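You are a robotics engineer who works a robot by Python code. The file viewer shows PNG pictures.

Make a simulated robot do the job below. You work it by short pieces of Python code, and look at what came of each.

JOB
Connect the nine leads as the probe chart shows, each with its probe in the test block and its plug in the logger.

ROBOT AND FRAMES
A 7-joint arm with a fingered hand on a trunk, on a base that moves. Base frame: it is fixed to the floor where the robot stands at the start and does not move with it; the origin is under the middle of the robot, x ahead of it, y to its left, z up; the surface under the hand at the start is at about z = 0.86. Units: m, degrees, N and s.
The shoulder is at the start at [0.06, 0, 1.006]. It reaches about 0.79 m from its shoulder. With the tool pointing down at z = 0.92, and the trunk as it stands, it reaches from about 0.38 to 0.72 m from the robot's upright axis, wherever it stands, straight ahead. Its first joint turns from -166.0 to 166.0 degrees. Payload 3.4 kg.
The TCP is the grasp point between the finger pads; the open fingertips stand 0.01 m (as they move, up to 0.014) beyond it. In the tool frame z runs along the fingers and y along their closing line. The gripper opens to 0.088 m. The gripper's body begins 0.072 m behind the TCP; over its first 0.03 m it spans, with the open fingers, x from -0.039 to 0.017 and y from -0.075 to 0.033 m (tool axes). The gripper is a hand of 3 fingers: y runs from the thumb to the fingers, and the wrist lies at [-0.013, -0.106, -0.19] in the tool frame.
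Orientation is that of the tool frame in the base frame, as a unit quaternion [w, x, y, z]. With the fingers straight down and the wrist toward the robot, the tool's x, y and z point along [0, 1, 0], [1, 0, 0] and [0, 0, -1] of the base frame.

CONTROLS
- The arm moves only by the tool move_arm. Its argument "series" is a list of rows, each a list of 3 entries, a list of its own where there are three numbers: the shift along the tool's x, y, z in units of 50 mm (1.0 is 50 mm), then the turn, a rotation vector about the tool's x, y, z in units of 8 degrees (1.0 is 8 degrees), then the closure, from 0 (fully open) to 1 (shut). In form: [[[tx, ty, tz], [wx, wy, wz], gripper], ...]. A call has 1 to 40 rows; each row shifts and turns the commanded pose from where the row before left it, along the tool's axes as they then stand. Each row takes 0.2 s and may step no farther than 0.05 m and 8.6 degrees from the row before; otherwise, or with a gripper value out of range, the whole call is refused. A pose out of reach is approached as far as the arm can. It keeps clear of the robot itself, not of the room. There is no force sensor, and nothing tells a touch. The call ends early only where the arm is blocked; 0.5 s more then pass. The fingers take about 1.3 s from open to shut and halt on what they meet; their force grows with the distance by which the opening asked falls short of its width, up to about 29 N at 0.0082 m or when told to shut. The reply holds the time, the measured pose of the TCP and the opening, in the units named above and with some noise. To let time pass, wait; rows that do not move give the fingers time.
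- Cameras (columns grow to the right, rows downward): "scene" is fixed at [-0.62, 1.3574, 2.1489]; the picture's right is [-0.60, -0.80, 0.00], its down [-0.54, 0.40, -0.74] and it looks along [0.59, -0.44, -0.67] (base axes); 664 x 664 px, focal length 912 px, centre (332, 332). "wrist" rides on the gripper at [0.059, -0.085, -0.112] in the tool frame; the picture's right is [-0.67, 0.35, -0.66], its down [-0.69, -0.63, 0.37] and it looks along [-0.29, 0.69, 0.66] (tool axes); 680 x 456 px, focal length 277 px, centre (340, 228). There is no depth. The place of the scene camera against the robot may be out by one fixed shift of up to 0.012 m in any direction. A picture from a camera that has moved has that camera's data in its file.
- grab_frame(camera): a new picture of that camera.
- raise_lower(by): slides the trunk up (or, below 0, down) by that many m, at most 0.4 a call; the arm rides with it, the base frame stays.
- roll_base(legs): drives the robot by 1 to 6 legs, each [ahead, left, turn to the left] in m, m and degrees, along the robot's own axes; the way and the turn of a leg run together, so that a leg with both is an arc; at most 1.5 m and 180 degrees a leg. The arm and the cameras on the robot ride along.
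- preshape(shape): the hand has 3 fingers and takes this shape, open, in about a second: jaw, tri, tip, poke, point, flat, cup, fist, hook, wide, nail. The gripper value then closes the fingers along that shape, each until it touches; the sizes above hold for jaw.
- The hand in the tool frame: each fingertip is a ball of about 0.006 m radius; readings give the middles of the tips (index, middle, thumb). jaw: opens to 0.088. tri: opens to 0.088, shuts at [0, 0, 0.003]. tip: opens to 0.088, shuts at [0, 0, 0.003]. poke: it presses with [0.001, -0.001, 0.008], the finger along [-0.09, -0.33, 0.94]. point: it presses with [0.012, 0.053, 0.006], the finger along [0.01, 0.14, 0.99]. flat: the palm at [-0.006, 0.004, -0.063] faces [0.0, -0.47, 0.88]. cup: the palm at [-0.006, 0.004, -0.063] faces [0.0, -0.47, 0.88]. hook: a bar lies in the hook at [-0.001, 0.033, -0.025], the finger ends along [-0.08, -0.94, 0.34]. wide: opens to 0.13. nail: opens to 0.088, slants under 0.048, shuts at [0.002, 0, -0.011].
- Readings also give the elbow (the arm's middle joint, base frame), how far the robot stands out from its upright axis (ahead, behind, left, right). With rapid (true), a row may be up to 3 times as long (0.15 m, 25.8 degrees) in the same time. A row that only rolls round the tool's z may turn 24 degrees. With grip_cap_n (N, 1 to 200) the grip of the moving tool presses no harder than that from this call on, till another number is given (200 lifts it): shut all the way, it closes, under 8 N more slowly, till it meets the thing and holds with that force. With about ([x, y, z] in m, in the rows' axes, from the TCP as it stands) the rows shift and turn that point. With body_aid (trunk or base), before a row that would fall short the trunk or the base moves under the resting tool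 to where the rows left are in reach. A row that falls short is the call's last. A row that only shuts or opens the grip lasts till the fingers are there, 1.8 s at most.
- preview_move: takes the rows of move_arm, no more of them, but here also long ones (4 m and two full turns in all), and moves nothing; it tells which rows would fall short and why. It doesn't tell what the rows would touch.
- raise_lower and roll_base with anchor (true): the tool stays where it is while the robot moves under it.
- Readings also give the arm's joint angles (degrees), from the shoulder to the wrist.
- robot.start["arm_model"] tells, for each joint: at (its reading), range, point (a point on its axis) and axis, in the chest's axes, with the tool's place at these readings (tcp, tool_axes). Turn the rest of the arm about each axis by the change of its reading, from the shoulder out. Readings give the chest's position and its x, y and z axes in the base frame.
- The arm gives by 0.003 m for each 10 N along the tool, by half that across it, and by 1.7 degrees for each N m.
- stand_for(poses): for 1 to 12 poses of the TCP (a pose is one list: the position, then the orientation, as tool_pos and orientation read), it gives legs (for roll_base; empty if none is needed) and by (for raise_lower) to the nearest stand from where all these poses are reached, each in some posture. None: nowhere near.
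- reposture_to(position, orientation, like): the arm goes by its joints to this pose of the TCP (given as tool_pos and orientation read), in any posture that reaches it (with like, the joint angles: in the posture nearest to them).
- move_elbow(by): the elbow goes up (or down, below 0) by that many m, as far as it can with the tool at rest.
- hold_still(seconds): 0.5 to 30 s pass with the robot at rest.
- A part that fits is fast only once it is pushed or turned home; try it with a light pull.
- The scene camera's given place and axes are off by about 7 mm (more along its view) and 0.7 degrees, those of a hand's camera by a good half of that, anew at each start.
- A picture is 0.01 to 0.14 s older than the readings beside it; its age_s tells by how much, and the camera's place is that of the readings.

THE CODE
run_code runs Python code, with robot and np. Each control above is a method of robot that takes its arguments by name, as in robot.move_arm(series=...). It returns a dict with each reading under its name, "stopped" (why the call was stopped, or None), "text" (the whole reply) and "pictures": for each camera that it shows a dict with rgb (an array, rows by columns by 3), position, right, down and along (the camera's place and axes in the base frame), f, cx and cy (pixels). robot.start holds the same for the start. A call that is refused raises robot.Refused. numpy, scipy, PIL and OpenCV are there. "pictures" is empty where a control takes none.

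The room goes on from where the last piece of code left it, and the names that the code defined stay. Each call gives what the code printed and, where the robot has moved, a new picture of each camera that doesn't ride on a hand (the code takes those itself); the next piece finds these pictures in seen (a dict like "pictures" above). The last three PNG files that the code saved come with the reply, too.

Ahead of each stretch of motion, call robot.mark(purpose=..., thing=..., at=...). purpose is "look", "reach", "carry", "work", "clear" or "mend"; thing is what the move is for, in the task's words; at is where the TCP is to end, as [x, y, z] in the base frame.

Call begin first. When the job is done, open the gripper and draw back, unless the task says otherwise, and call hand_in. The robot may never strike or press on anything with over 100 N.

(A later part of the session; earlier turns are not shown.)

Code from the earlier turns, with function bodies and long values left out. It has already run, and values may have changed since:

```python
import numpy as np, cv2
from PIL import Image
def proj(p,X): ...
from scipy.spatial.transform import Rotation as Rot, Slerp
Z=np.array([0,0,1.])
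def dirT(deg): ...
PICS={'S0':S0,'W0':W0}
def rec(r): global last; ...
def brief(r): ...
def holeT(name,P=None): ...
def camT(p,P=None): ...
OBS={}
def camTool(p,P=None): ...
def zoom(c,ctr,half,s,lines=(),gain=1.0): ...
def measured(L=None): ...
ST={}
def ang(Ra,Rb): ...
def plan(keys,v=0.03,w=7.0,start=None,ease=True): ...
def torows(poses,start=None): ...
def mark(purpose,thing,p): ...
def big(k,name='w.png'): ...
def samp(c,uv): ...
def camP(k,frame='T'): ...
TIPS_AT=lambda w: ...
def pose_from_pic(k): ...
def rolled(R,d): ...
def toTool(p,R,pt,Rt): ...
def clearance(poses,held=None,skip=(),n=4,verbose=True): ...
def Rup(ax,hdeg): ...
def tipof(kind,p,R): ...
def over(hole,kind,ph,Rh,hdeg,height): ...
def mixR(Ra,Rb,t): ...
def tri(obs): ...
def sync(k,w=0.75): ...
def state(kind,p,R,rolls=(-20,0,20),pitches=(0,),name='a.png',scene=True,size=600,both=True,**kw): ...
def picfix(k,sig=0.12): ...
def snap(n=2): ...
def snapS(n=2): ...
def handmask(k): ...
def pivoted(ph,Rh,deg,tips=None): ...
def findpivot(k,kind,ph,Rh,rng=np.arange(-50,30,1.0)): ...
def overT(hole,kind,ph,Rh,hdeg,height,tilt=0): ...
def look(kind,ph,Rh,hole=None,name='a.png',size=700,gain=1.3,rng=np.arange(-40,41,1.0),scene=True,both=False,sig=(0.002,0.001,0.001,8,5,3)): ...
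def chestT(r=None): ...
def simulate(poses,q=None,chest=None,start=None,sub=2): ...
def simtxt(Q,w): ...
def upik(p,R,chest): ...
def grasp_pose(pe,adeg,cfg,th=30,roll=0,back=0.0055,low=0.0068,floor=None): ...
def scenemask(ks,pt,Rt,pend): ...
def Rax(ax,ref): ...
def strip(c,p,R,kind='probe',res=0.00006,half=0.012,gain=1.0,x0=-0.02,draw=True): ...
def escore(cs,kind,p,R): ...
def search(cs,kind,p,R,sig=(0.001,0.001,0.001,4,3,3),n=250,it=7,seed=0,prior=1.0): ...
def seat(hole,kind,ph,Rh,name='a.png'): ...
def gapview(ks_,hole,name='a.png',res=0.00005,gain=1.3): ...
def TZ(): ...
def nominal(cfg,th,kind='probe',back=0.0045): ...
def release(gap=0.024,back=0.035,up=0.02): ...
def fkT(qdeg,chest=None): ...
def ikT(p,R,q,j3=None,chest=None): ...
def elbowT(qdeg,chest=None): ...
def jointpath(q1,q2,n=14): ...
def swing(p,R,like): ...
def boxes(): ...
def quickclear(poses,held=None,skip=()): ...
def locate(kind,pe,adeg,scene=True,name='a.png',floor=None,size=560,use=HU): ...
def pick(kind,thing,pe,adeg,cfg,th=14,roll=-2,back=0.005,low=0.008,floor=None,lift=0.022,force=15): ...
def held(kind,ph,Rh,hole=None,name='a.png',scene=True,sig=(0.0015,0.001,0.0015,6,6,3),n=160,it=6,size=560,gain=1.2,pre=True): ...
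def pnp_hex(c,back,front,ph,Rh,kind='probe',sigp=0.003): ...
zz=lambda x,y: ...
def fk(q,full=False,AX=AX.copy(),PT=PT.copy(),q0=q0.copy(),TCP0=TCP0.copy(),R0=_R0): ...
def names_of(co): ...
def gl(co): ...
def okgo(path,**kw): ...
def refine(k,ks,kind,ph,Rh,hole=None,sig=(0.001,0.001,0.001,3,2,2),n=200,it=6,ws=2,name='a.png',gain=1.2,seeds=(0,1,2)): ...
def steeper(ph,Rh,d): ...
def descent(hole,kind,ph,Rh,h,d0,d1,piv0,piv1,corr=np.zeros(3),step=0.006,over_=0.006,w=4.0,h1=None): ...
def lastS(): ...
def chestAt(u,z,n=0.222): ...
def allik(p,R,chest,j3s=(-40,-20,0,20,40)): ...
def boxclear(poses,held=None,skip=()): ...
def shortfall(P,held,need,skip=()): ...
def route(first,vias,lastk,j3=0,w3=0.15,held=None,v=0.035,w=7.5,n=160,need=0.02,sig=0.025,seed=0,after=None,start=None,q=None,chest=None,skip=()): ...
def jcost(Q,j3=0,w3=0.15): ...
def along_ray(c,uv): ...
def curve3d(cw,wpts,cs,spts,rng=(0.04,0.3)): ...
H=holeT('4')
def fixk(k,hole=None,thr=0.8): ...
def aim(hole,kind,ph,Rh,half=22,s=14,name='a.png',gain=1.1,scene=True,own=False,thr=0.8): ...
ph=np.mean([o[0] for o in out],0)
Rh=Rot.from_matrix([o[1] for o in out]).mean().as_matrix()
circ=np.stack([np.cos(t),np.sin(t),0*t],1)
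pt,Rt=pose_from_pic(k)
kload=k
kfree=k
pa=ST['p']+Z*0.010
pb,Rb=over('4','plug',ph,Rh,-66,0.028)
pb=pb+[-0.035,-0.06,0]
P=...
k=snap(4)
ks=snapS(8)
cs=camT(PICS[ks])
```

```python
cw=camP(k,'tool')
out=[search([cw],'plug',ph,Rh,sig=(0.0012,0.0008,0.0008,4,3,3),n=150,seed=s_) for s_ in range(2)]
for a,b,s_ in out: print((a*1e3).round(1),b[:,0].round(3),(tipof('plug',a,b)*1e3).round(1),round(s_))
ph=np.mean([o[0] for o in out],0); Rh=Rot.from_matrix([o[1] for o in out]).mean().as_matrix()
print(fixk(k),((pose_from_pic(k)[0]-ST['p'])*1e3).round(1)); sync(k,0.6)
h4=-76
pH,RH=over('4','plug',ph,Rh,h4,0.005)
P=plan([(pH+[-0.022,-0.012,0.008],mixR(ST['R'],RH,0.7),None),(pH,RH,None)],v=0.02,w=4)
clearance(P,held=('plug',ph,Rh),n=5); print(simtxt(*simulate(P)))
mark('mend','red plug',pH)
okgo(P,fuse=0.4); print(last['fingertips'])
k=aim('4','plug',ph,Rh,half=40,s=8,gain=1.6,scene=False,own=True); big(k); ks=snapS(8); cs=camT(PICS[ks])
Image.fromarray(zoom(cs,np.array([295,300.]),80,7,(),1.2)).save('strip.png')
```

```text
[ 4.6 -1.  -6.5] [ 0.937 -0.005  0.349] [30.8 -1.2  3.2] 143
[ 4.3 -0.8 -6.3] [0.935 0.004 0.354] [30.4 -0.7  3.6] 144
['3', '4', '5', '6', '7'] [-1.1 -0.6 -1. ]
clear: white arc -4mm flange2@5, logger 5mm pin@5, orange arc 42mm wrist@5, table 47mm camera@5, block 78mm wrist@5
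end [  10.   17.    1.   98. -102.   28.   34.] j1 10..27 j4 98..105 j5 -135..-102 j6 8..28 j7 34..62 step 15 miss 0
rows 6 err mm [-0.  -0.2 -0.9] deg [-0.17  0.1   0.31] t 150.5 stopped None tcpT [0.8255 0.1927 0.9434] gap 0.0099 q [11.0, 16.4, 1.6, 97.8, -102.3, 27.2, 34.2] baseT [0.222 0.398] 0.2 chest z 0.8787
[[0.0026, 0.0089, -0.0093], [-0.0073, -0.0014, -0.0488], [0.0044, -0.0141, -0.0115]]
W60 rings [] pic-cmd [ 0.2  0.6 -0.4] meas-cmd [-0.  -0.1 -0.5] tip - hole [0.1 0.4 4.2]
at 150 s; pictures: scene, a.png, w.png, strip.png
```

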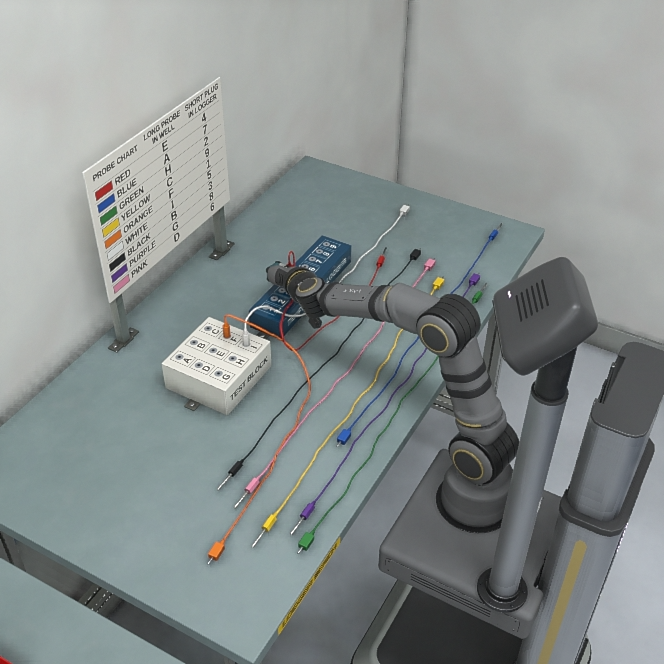

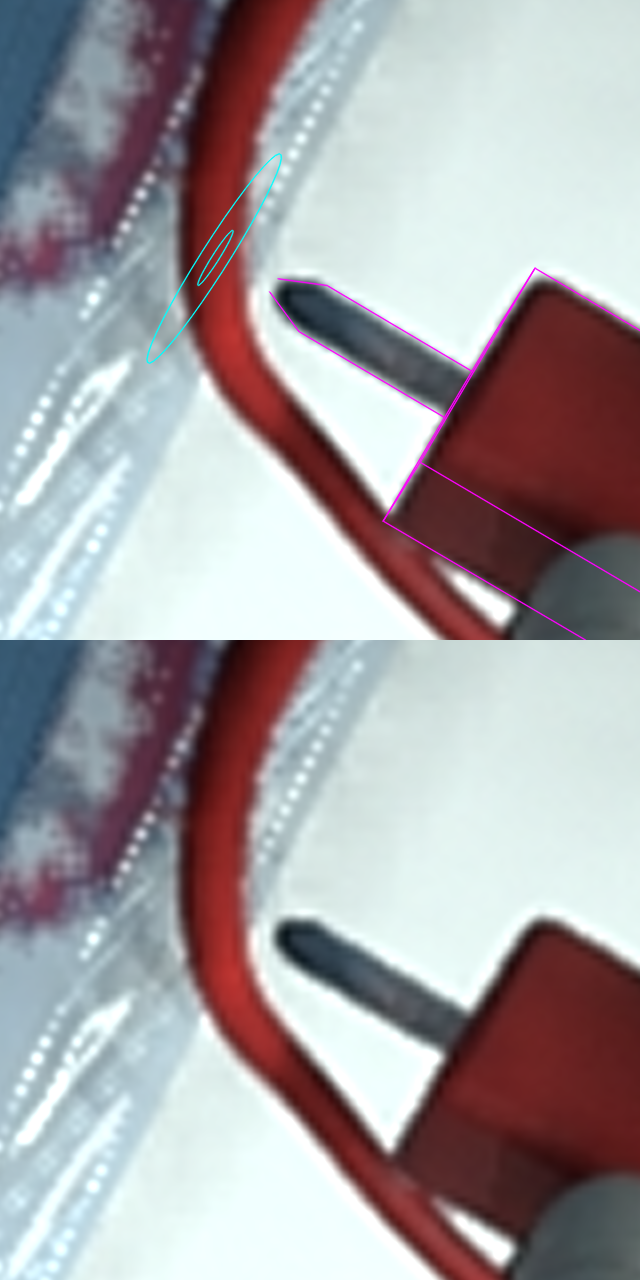

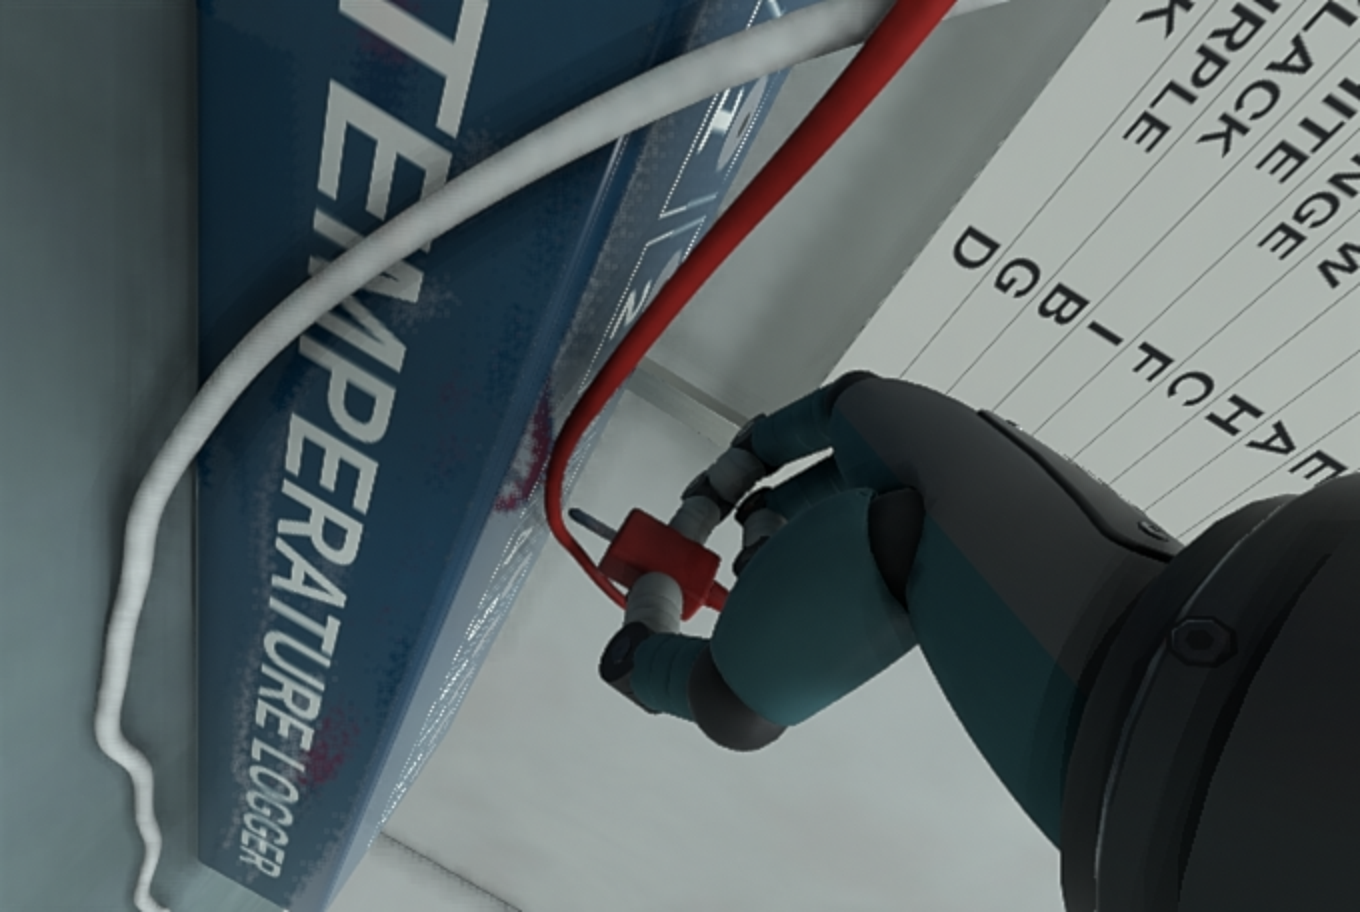

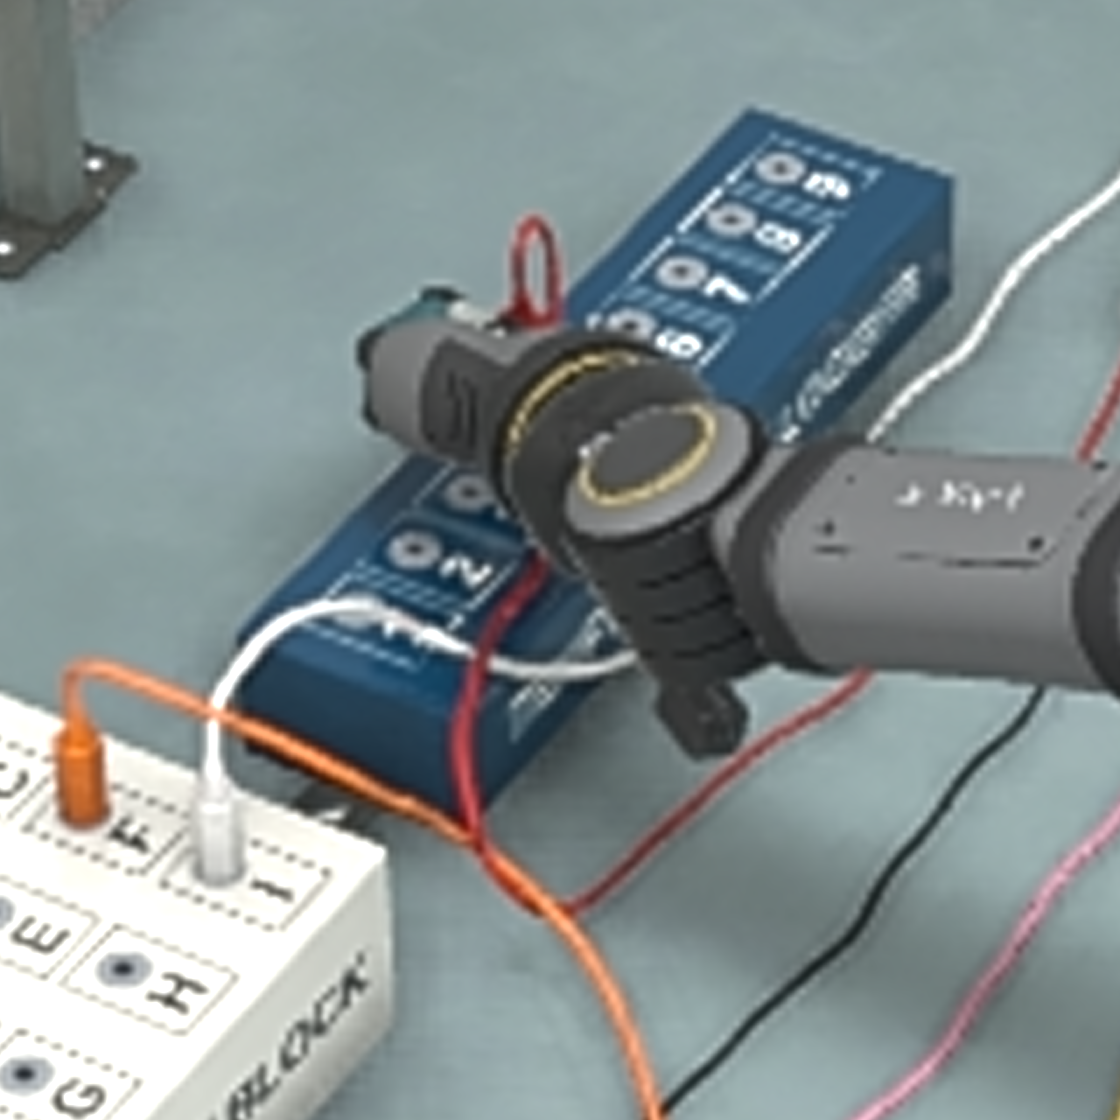

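```python
def redness(c): 
    f=c['f32']; return (f[...,0]-0.5*(f[...,1]+f[...,2]))/(f.sum(2)+30)
def width_at(c,uv,direction,half=10):
    d=np.array(direction,float); d/=np.linalg.norm(d); nrm=np.array([-d[1],d[0]]); o=np.arange(-half,half,0.1)
    I=sum(samp(c,np.array(uv)+o[:,None]*nrm+t_*d) for t_ in (-1,0,1))/3; g=I[:,1]; mid=len(o)//2
    j=mid-25+np.argmin(g[mid-25:mid+25]); lo=g[j]; out=[]
    for s_ in (-1,1):
        bg=np.median(g[:15] if s_<0 else g[-15:]); i=j
        while 0<i<len(o)-1 and g[i]<0.5*(bg+lo): i+=s_
        out.append(o[i])
    a=along_ray(c,np.array(uv)+out[0]*nrm); b=along_ray(c,np.array(uv)+out[1]*nrm)
    return np.arccos(a@b),along_ray(c,np.array(uv)+0.5*sum(out)*nrm)
c48=camT(PICS['W48'])
for uv in [(430,379),(450,392),(480,408),(510,425)]:
    w_,d_=width_at(c48,uv,(1,0.6)); dist=(TZ()+0.002-c48['position'][2])/d_[2]; print('diam',round(w_*dist*1e3,2))
cw=camT(PICS[k]); H=holeT('4'); pt,Rt=pose_from_pic(k); pw,Rw=pt+Rt@ph,Rt@Rh
ctr_=proj(cw,H+[0,0,0.008]); zz=lambda x,y: ctr_-40+(np.array([x,y])+0.5)/8
Image.fromarray(zoom(cw,ctr_+[10,0],60,10,(),1.5)).save('a.png')
for (x,y),d0 in [((300,455),(0.75,0.8)),((330,492),(0.65,0.8)),((355,522),(0.65,0.8)),((440,615),(0.65,0.8)),((262,405),(0.65,0.8))]:
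    w_,d_=width_at(cw,zz(x,y),d0,half=5.5); print((x,y),round(w_*1e3,1),[ (D_,((cw['position']+d_*D_/w_-H)*1e3).round(0)) for D_ in (0.003,0.0036)])
```

```text
Traceback (most recent call last):
  File "code108", line 15, in <module>
    w_,d_=width_at(c48,uv,(1,0.6)); dist=(TZ()+0.002-c48['position'][2])/d_[2]; print('diam',round(w_*dist*1e3,2))
          ~~~~~~~~^^^^^^^^^^^^^^^^
  File "code108", line 5, in width_at
    I=sum(samp(c,np.array(uv)+o[:,None]*nrm+t_*d) for t_ in (-1,0,1))/3; g=I[:,1]; mid=len(o)//2
                                                                           ~^^^^^
IndexError: index 1 is out of bounds for axis 1 with size 1
at 150 s; pictures: none, as the robot has not moved
```

```python
def width_at(c,uv,direction,half=10):
    d=np.array(direction,float); d/=np.linalg.norm(d); nrm=np.array([-d[1],d[0]]); o=np.arange(-half,half,0.1)
    I=samp(c,(np.array(uv)+o[:,None]*nrm)[None]+np.array([-1,0,1.])[:,None,None]*d).mean(0); g=I[:,1]; mid=len(o)//2
    j=mid-25+np.argmin(g[mid-25:mid+25]); lo=g[j]; out=[]
    for s_ in (-1,1):
        bg=np.median(g[:15] if s_<0 else g[-15:]); i=j
        while 0<i<len(o)-1 and g[i]<0.5*(bg+lo): i+=s_
        out.append(o[i])
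    a=along_ray(c,np.array(uv)+out[0]*nrm); b=along_ray(c,np.array(uv)+out[1]*nrm)
    return np.arccos(a@b),along_ray(c,np.array(uv)+0.5*sum(out)*nrm)
for uv in [(430,379),(450,392),(480,408),(510,425)]:
    w_,d_=width_at(c48,uv,(1,0.6)); dist=(TZ()+0.002-c48['position'][2])/d_[2]; print('diam',round(w_*dist*1e3,2))
cw=camT(PICS[k]); H=holeT('4'); pt,Rt=pose_from_pic(k); pw,Rw=pt+Rt@ph,Rt@Rh
ctr_=proj(cw,H+[0,0,0.008]); zz=lambda x,y: ctr_-40+(np.array([x,y])+0.5)/8
Image.fromarray(zoom(cw,ctr_+[10,0],60,10,(),1.5)).save('a.png')
for (x,y),d0 in [((300,455),(0.75,0.8)),((330,492),(0.65,0.8)),((355,522),(0.65,0.8)),((440,615),(0.65,0.8)),((262,405),(0.65,0.8))]:
    w_,d_=width_at(cw,zz(x,y),d0,half=5.5); print((x,y),round(w_*1e3,1),[ (D_,((cw['position']+d_*D_/w_-H)*1e3).round(0)) for D_ in (0.003,0.0036)])
print(np.linalg.norm(pw-cw['position']))
```

```text
diam 3.63
diam 3.6
diam 3.62
diam 3.59
(300, 455) 21.4 [(0.003, array([-12.,   1.,  12.])), (0.0036, array([  8., -19.,  11.]))]
(330, 492) 20.7 [(0.003, array([-9., -3., 15.])), (0.0036, array([ 11., -24.,  14.]))]
(355, 522) 20.3 [(0.003, array([-8., -5., 17.])), (0.0036, array([ 12., -27.,  17.]))]
(440, 615) 20.3 [(0.003, array([-10.,  -7.,  25.])), (0.0036, array([ 11., -29.,  26.]))]
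(262, 405) 23.7 [(0.003, array([-21.,  12.,   9.])), (0.0036, array([-3., -6.,  8.]))]
0.1499841715676426
at 150 s; pictures: a.png
```

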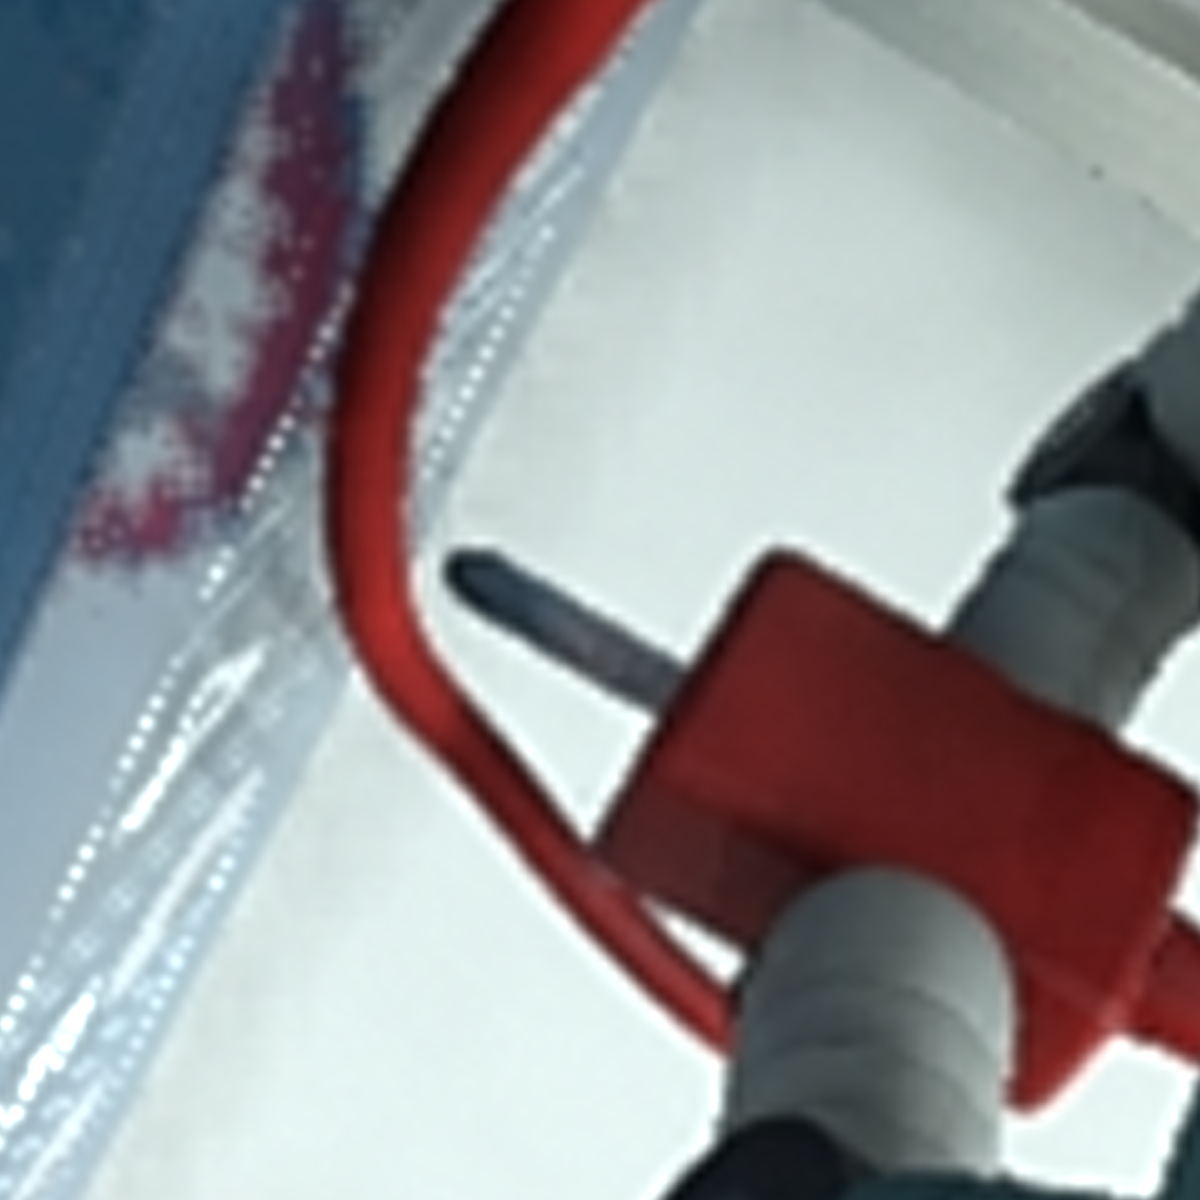

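```python
P=[over('4','plug',ph,Rh,h_,z_)+(1.0,) for h_,z_ in ((-79,0.0048),(-84,0.0042),(-88.5,0.0034),(-90,0.003))]
clearance(P,n=6); print(simtxt(*simulate(P)))
mark('carry','red plug',P[-1][0])
if okgo(P,fuse=0.3):
    h4=-90
    k=aim('4','plug',ph,Rh,half=40,s=8,gain=1.5,scene=False,own=True); big(k)
    cw=camT(PICS[k]); L=[(proj(cw,holeT(s_)+r_*circ),(0,255,255)) for s_ in '123456' for r_ in (0.0022,0.008)]
    Image.fromarray(np.hstack([zoom(cw,proj(cw,holeT('1')),40,8,L,1.6),zoom(cw,proj(cw,holeT('1')),40,8,(),1.6)])).save('strip.png')
```

```text
clear: white arc -29mm flange2@3, orange arc 10mm wrist@3, logger 19mm camera@3, table 45mm camera@3, tail I 48mm wrist@3, block 49mm wrist@3
end [  7.  24.   3.  88. -90.  45.  27.] j1 7..10 j4 88..96 j5 -98..-90 j6 32..45 j7 27..32 step 6 miss 0
rows 4 err mm [ 0.2  1.7 -0.3] deg [-0.05  0.21 -0.02] t 151.6 stopped None tcpT [0.8234 0.194  0.9427] gap 0.0099 q [6.9, 23.9, 2.8, 87.6, -89.3, 45.0, 26.9] baseT [0.222 0.398] 0.2 chest z 0.8787
W61 rings [] pic-cmd [ 0.9  1.8 -0.9] meas-cmd [ 0.2  1.2 -0.2] tip - hole [0.9 2.3 2. ]
at 152 s; pictures: scene, a.png, w.png, strip.png
```

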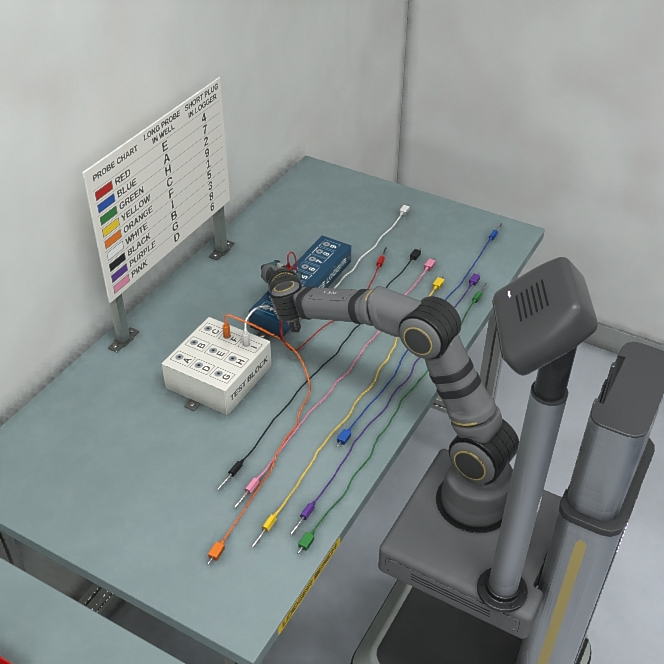

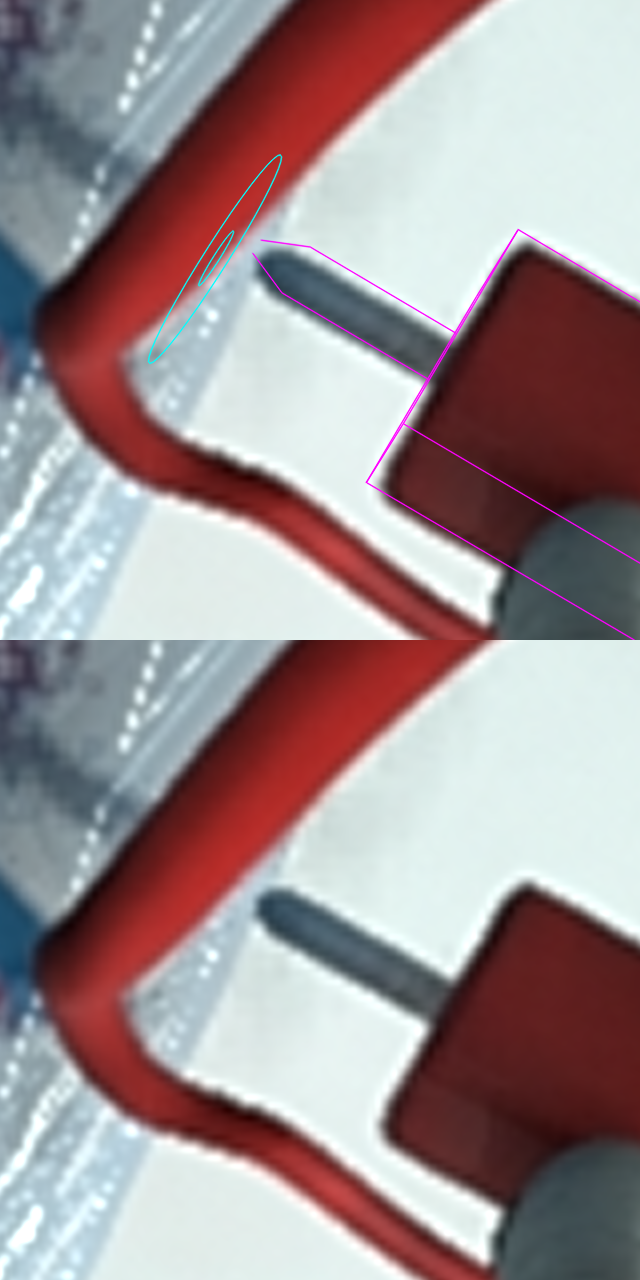

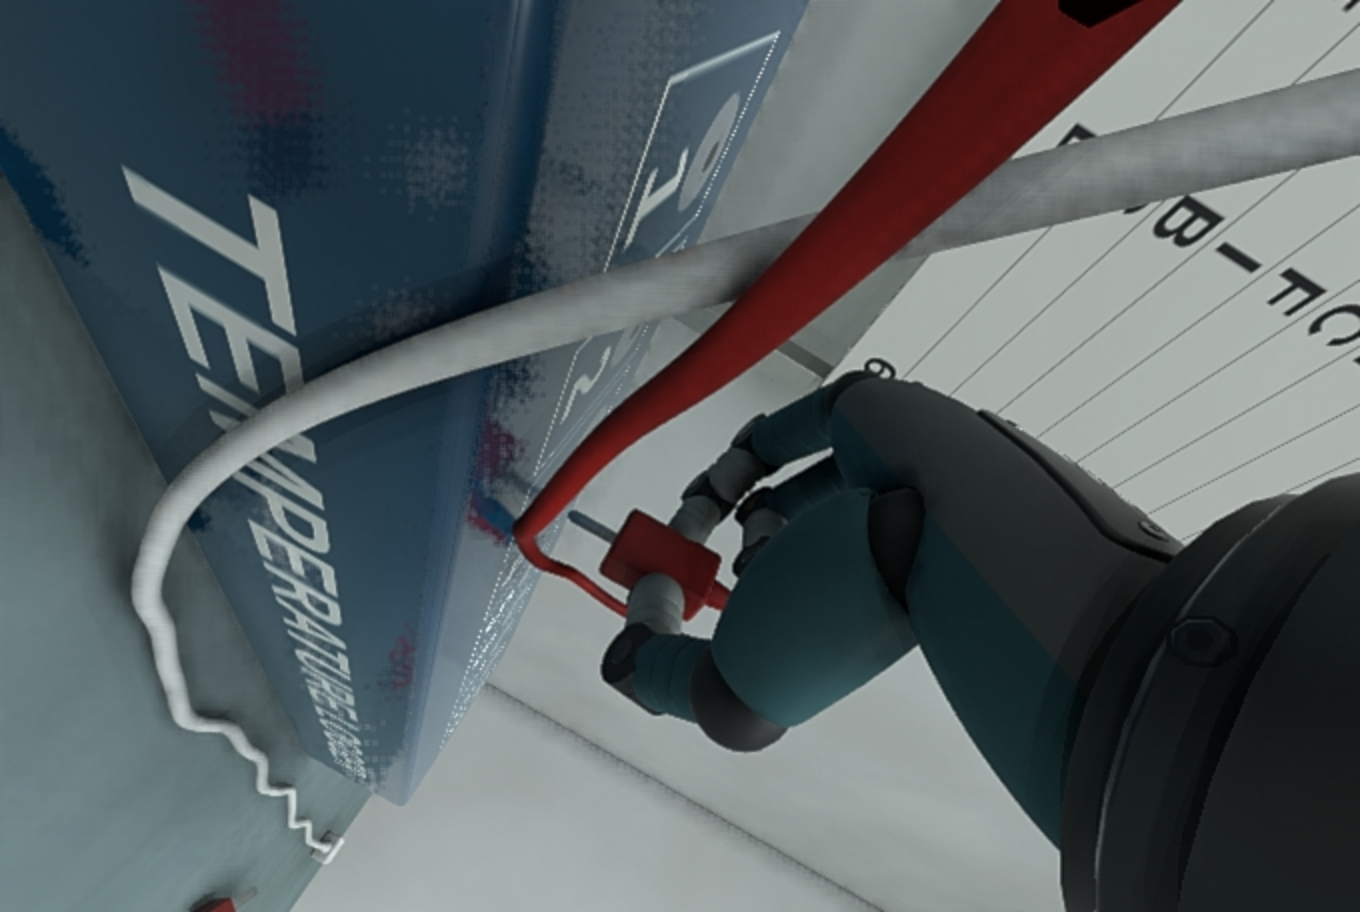

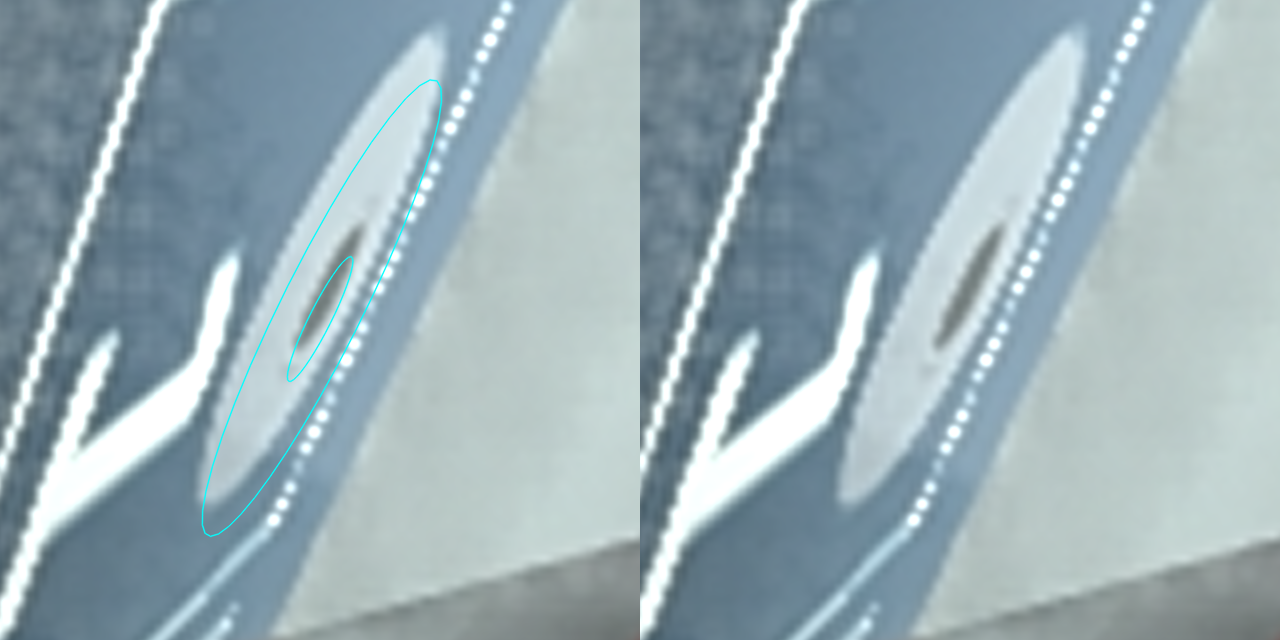

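```python
def refit(k,kind,ph,Rh,sig=(0.001,0.0007,0.0007,3,2,2),seeds=(0,1),n=150):
    cw=camP(k,'tool'); out=[search([cw],kind,ph,Rh,sig=sig,n=n,seed=s_) for s_ in seeds]
    for a,b,s_ in out: print('  in hand',(a*1e3).round(1),b[:,0].round(3),'tip',(tipof(kind,a,b)*1e3).round(1),round(s_))
    top=max(o[2] for o in out); out=[o for o in out if o[2]>0.95*top]
    return np.mean([o[0] for o in out],0),Rot.from_matrix([o[1] for o in out]).mean().as_matrix()
ph,Rh=refit(k,'plug',ph,Rh)
OBS[(k,'1')]=proj(cw,holeT('1'))+np.array([3,-37])/8
picfix(k); pt,Rt=pose_from_pic(k); print(PICS[k]['dT']*1e3,(pt-ST['p'])*1e3,(tipof('plug',pt+Rt@ph,Rt@Rh)-holeT('4'))*1e3,(Rt@Rh)[:,0])
sync(k,0.8)
P=[over('4','plug',ph,Rh,h4,z_)+(1.0,) for z_ in (0.001,-0.002,-0.0055,-0.009)]
print([((p-ST['p'])*1e3).round(1) for p,R,g in P],ang(P[0][1],ST['R']))
mark('work','red plug into socket 4',P[-1][0])
okgo(P,fuse=0); print(last['fingertips'])
k=aim('4','plug',ph,Rh,half=40,s=8,gain=1.4,scene=False)
```

```text
in hand [ 3.9 -0.9 -6.5] [ 0.932 -0.015  0.363] tip [30.  -1.4  3.7] 191
  in hand [ 3.9 -0.8 -6.4] [ 0.932 -0.017  0.362] tip [30.  -1.3  3.7] 192
[-0.14261274 -1.0536532   0.44412047] [ 0.79044603  0.73377244 -0.45952739] [0.33839953 0.75369201 2.93708104] [-0.01873204 -0.01217064 -0.99975046]
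[array([-0.8, -1. , -2.1]), array([-0.8, -1. , -5.1]), array([-0.8, -1. , -8.6]), array([ -0.8,  -1. , -12.1])] 1.2098070644963643
rows 4 err mm [-0.2 -1.   2.3] deg [-0.12 -0.42 -0.1 ] t 152.9 stopped None tcpT [0.8239 0.1922 0.9324] gap 0.0098 q [6.7, 24.3, 2.1, 89.1, -91.6, 44.7, 31.5] baseT [0.222 0.398] 0.2 chest z 0.8787
[[0.0027, 0.0101, -0.0104], [-0.0073, -0.0014, -0.0488], [0.0031, -0.0138, -0.0121]]
W62 rings [] pic-cmd [-0.5 -1.1  2.1] meas-cmd [-0.2 -1.   2.3] tip - hole [-0.3 -1.1 -6.9]
at 153 s; pictures: scene, a.png, strip.png
```

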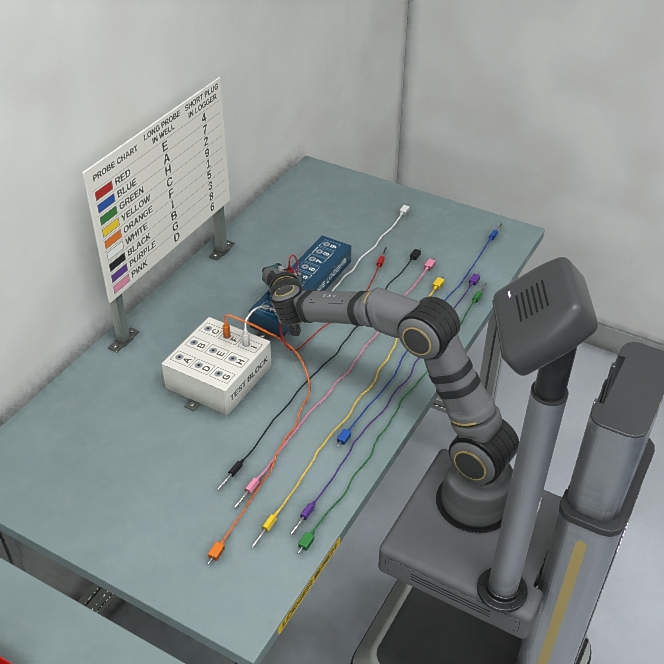

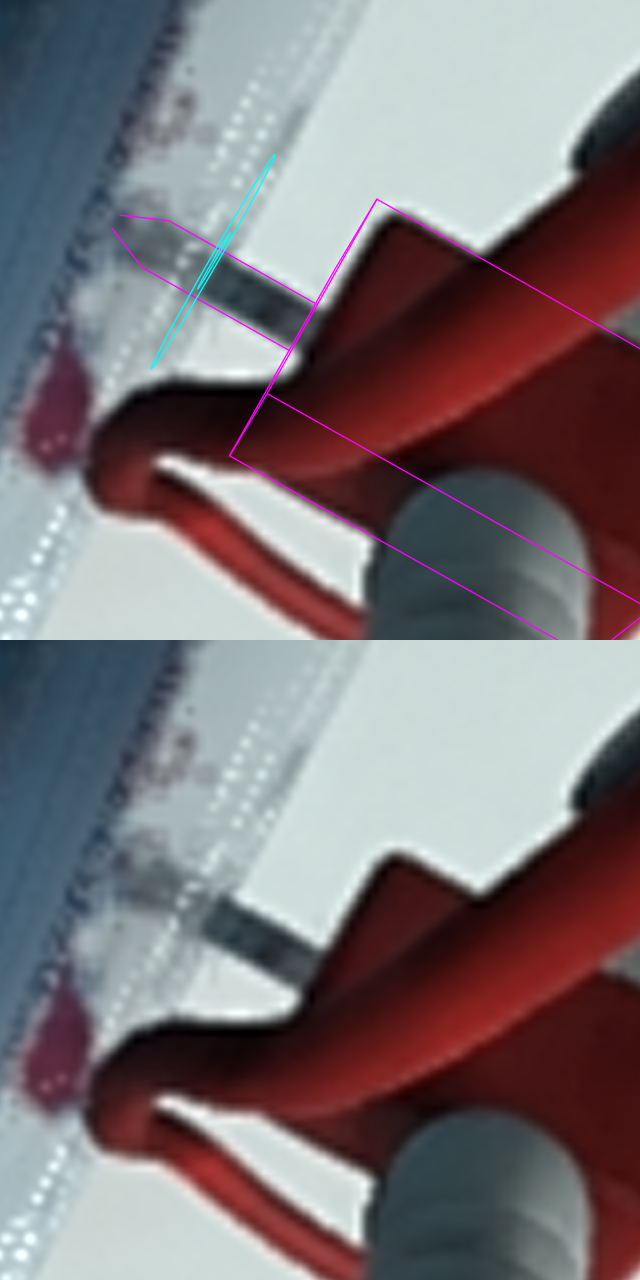

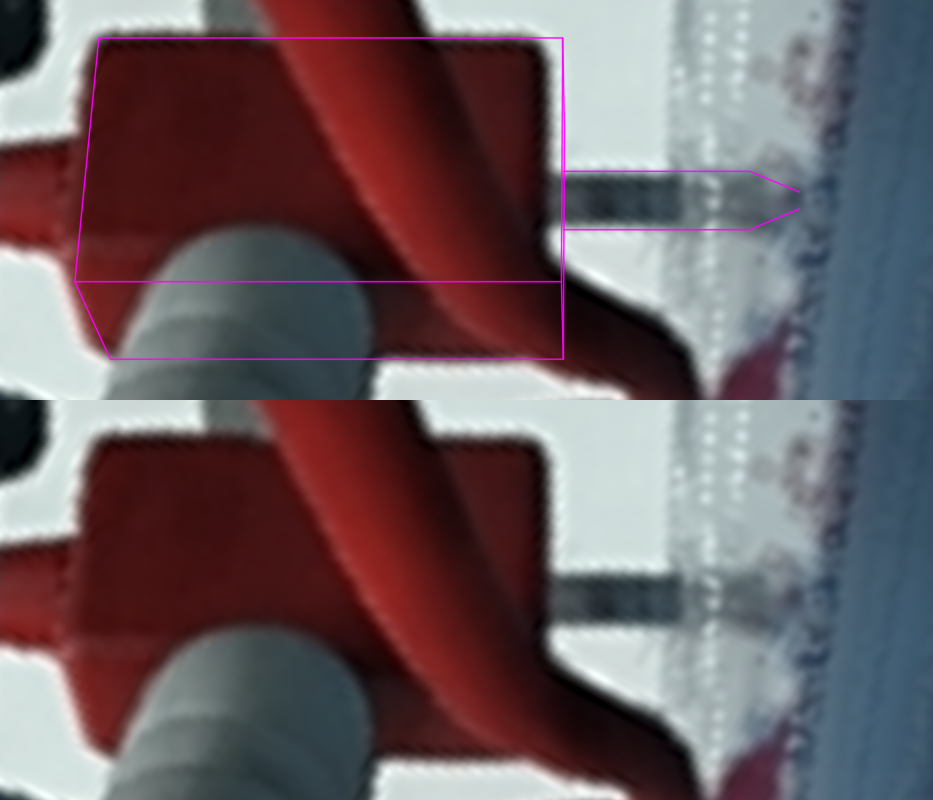

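```python
def push(ds,dxy=(0,0)):
    P=[(ST['p']-Z*d_+np.r_[dxy,0]*(i+1)/len(ds),ST['R'],1.0) for i,d_ in enumerate(ds)]
    r=rec(robot.move_arm(series=torows(P))); ST['p']=P[-1][0]; print('lag',((measured()[0]-ST['p'])*1e3).round(1),Rot.from_matrix(measured()[1]@ST['R'].T).as_rotvec(degrees=True).round(2),end=' '); brief(r); print(last['fingertips'])
push((0.003,0.006),(0.0002,0.0005))
k=aim('4','plug',ph,Rh,half=40,s=8,gain=1.4,scene=False)
```

```text
lag [ 0.1 -1.2  5.1] [-0.1  -0.59 -0.07] t 153.7 stopped None tcpT [0.8241 0.1917 0.9287] gap 0.0097 q [6.5, 24.7, 2.0, 89.3, -92.3, 44.7, 32.5] baseT [0.222 0.398] 0.2 chest z 0.8788
[[0.0027, 0.0101, -0.0104], [-0.0073, -0.0014, -0.0488], [0.0016, -0.0129, -0.0124]]
W63 rings [] pic-cmd [ 0.1 -0.5  5.5] meas-cmd [ 0.1 -1.2  5.1] tip - hole [ 0.7 -0.1 -9.5]
at 154 s; pictures: scene, a.png, strip.png
```

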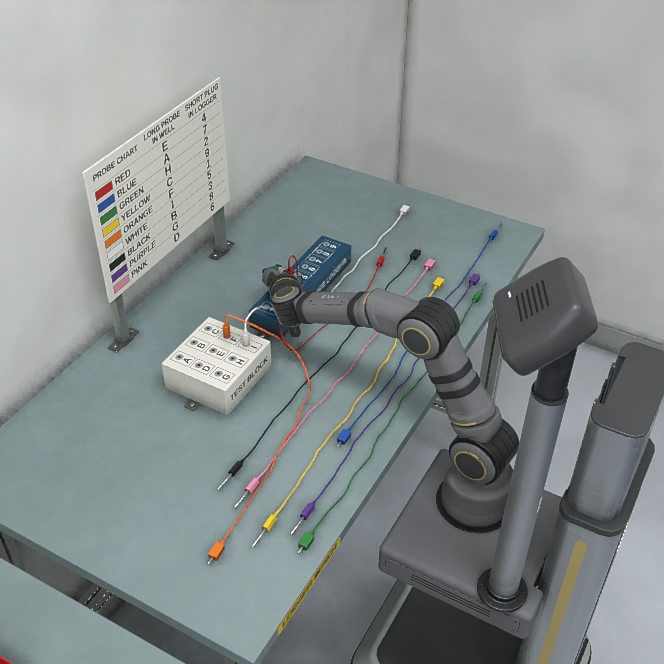

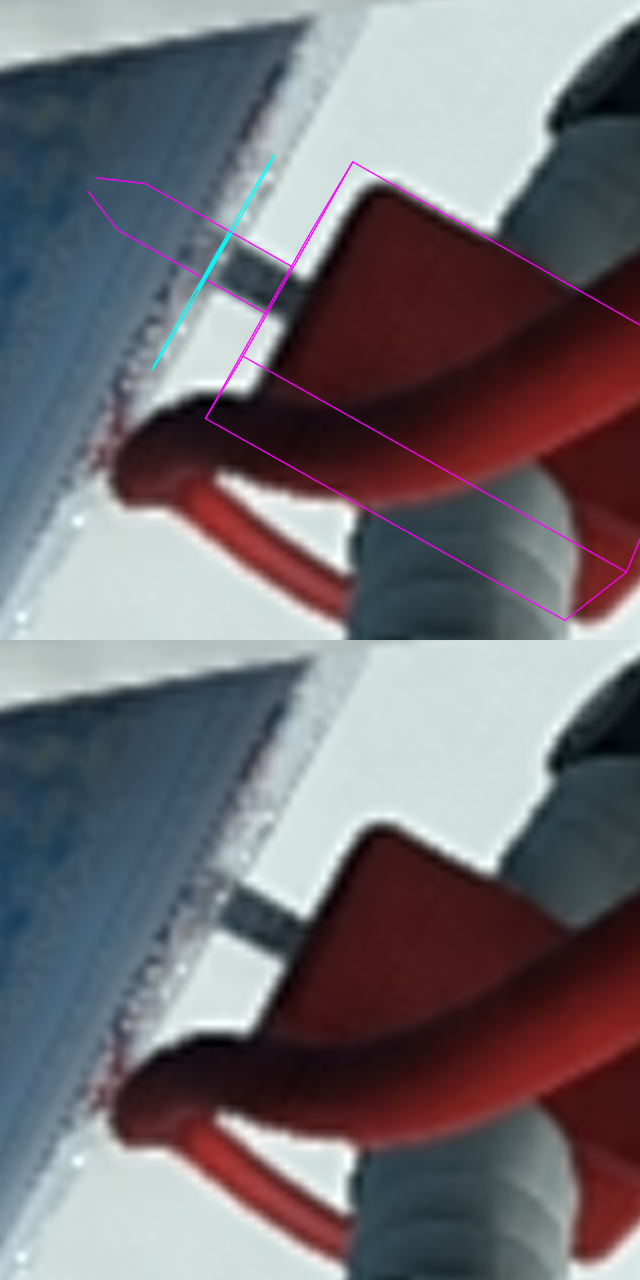

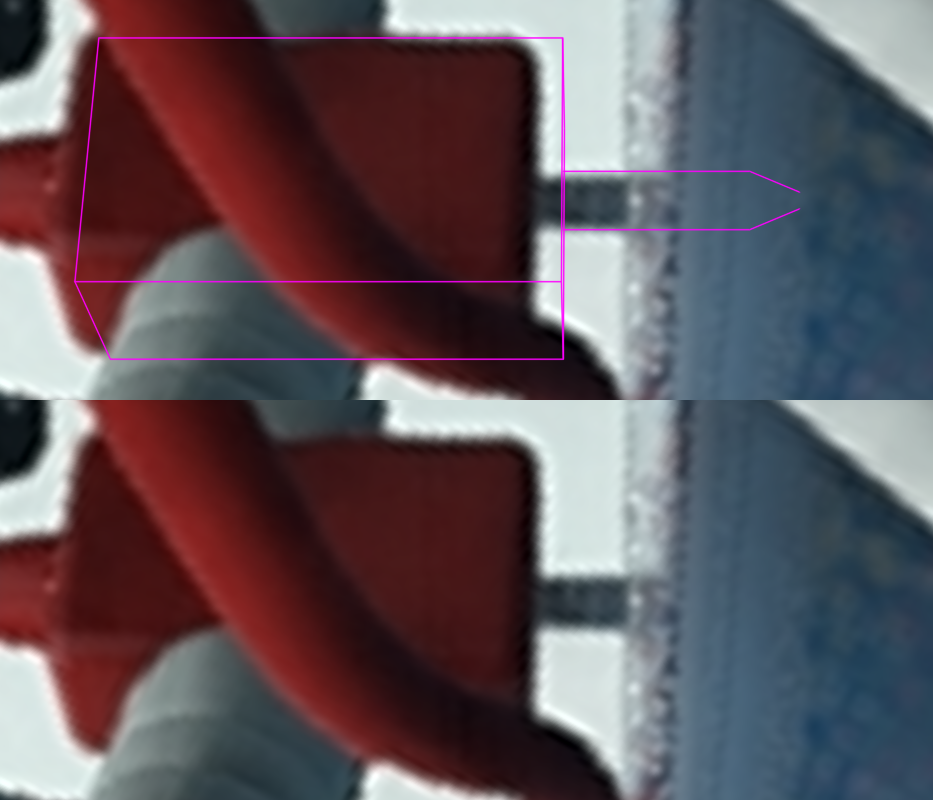

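```python
H=holeT('4')
def about(p,R,ctr,axis,deg):
    Q=Rot.from_rotvec(np.array(axis,float)*deg,degrees=True).as_matrix(); return ctr+Q@(p-ctr),Q@R
P=[about(ST['p'],ST['R'],H,Z,d_)+(1.0,) for d_ in (2,5,8)]
mark('work','red plug into socket 4',P[-1][0])
r=rec(robot.move_arm(series=torows(P))); ST['p'],ST['R']=P[-1][:2]; h4=-82
print('lag',((measured()[0]-ST['p'])*1e3).round(1),Rot.from_matrix(measured()[1]@ST['R'].T).as_rotvec(degrees=True).round(2),end=' '); brief(r); print(last['fingertips'])
k=aim('4','plug',ph,Rh,half=40,s=8,gain=1.4,scene=False)
```

```text
lag [0.4 0.8 4.6] [ 0.01 -0.56 -0.28] t 154.6 stopped None tcpT [0.8258 0.194  0.929 ] gap 0.0097 q [8.2, 20.5, 1.2, 95.4, -99.4, 35.5, 36.7] baseT [0.222 0.398] 0.2 chest z 0.8787
[[0.0027, 0.0101, -0.0104], [-0.0073, -0.0014, -0.0488], [0.0016, -0.0129, -0.0124]]
W64 rings [] pic-cmd [-0.   1.5  4.2] meas-cmd [0.4 0.8 4.6] tip - hole [  0.4   2.  -10.8]
at 155 s; pictures: scene, a.png, strip.png
```

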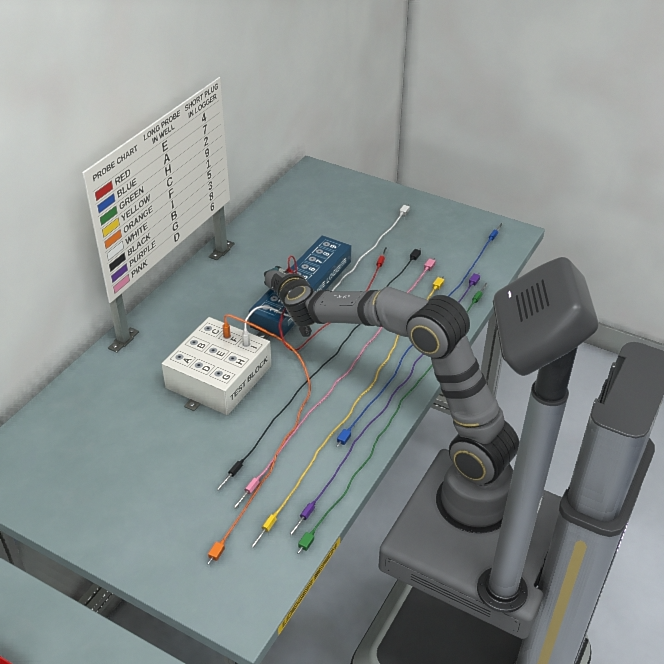

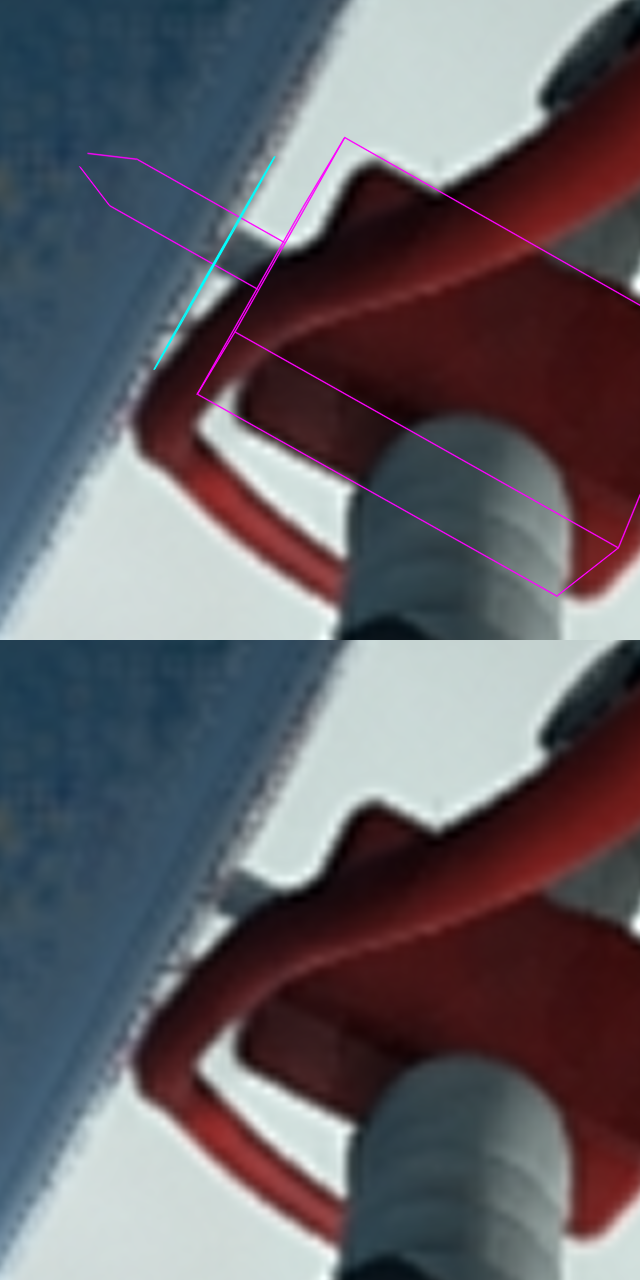

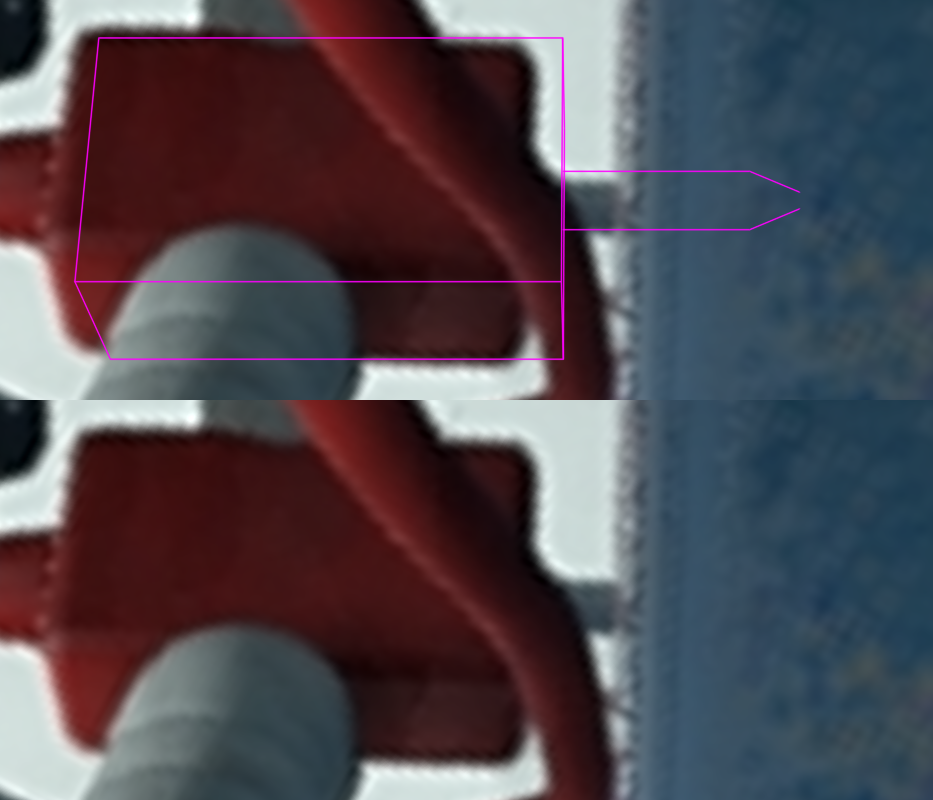

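```python
pinch=ST['p']+ST['R']@np.array([0.002,-0.0015,-0.010])
ax=dirT(h4)   # a turn about the heading that lifts the index side
sg=np.sign(np.cross(ax,ST['R'][:,1])@Z)
P=[about(ST['p'],ST['R'],pinch,ax*sg,d_)+(1.0,) for d_ in (1,2,3)]
print([(R[:,1]@Z).round(3) for p,R,g in P])
r=rec(robot.move_arm(series=torows(P))); ST['p'],ST['R']=P[-1][:2]
print('lag',((measured()[0]-ST['p'])*1e3).round(1),Rot.from_matrix(measured()[1]@ST['R'].T).as_rotvec(degrees=True).round(2),end=' '); brief(r); print(last['fingertips'])
k=aim('4','plug',ph,Rh,half=40,s=8,gain=1.4,scene=False)
```

```text
[np.float64(0.033), np.float64(0.051), np.float64(0.068)]
lag [0.5 0.  4.4] [-0.02 -0.35 -0.13] t 155.7 stopped None tcpT [0.8258 0.1938 0.9288] gap 0.0097 q [8.1, 20.1, 0.7, 97.1, -104.6, 35.5, 43.8] baseT [0.222 0.398] 0.2 chest z 0.8787
[[0.0027, 0.0101, -0.0104], [-0.0073, -0.0014, -0.0488], [0.0011, -0.0126, -0.0123]]
W65 rings [] pic-cmd [0.3 0.1 3.9] meas-cmd [0.5 0.  4.4] tip - hole [  2.2   0.8 -11. ]
at 156 s; pictures: scene, a.png, strip.png
```

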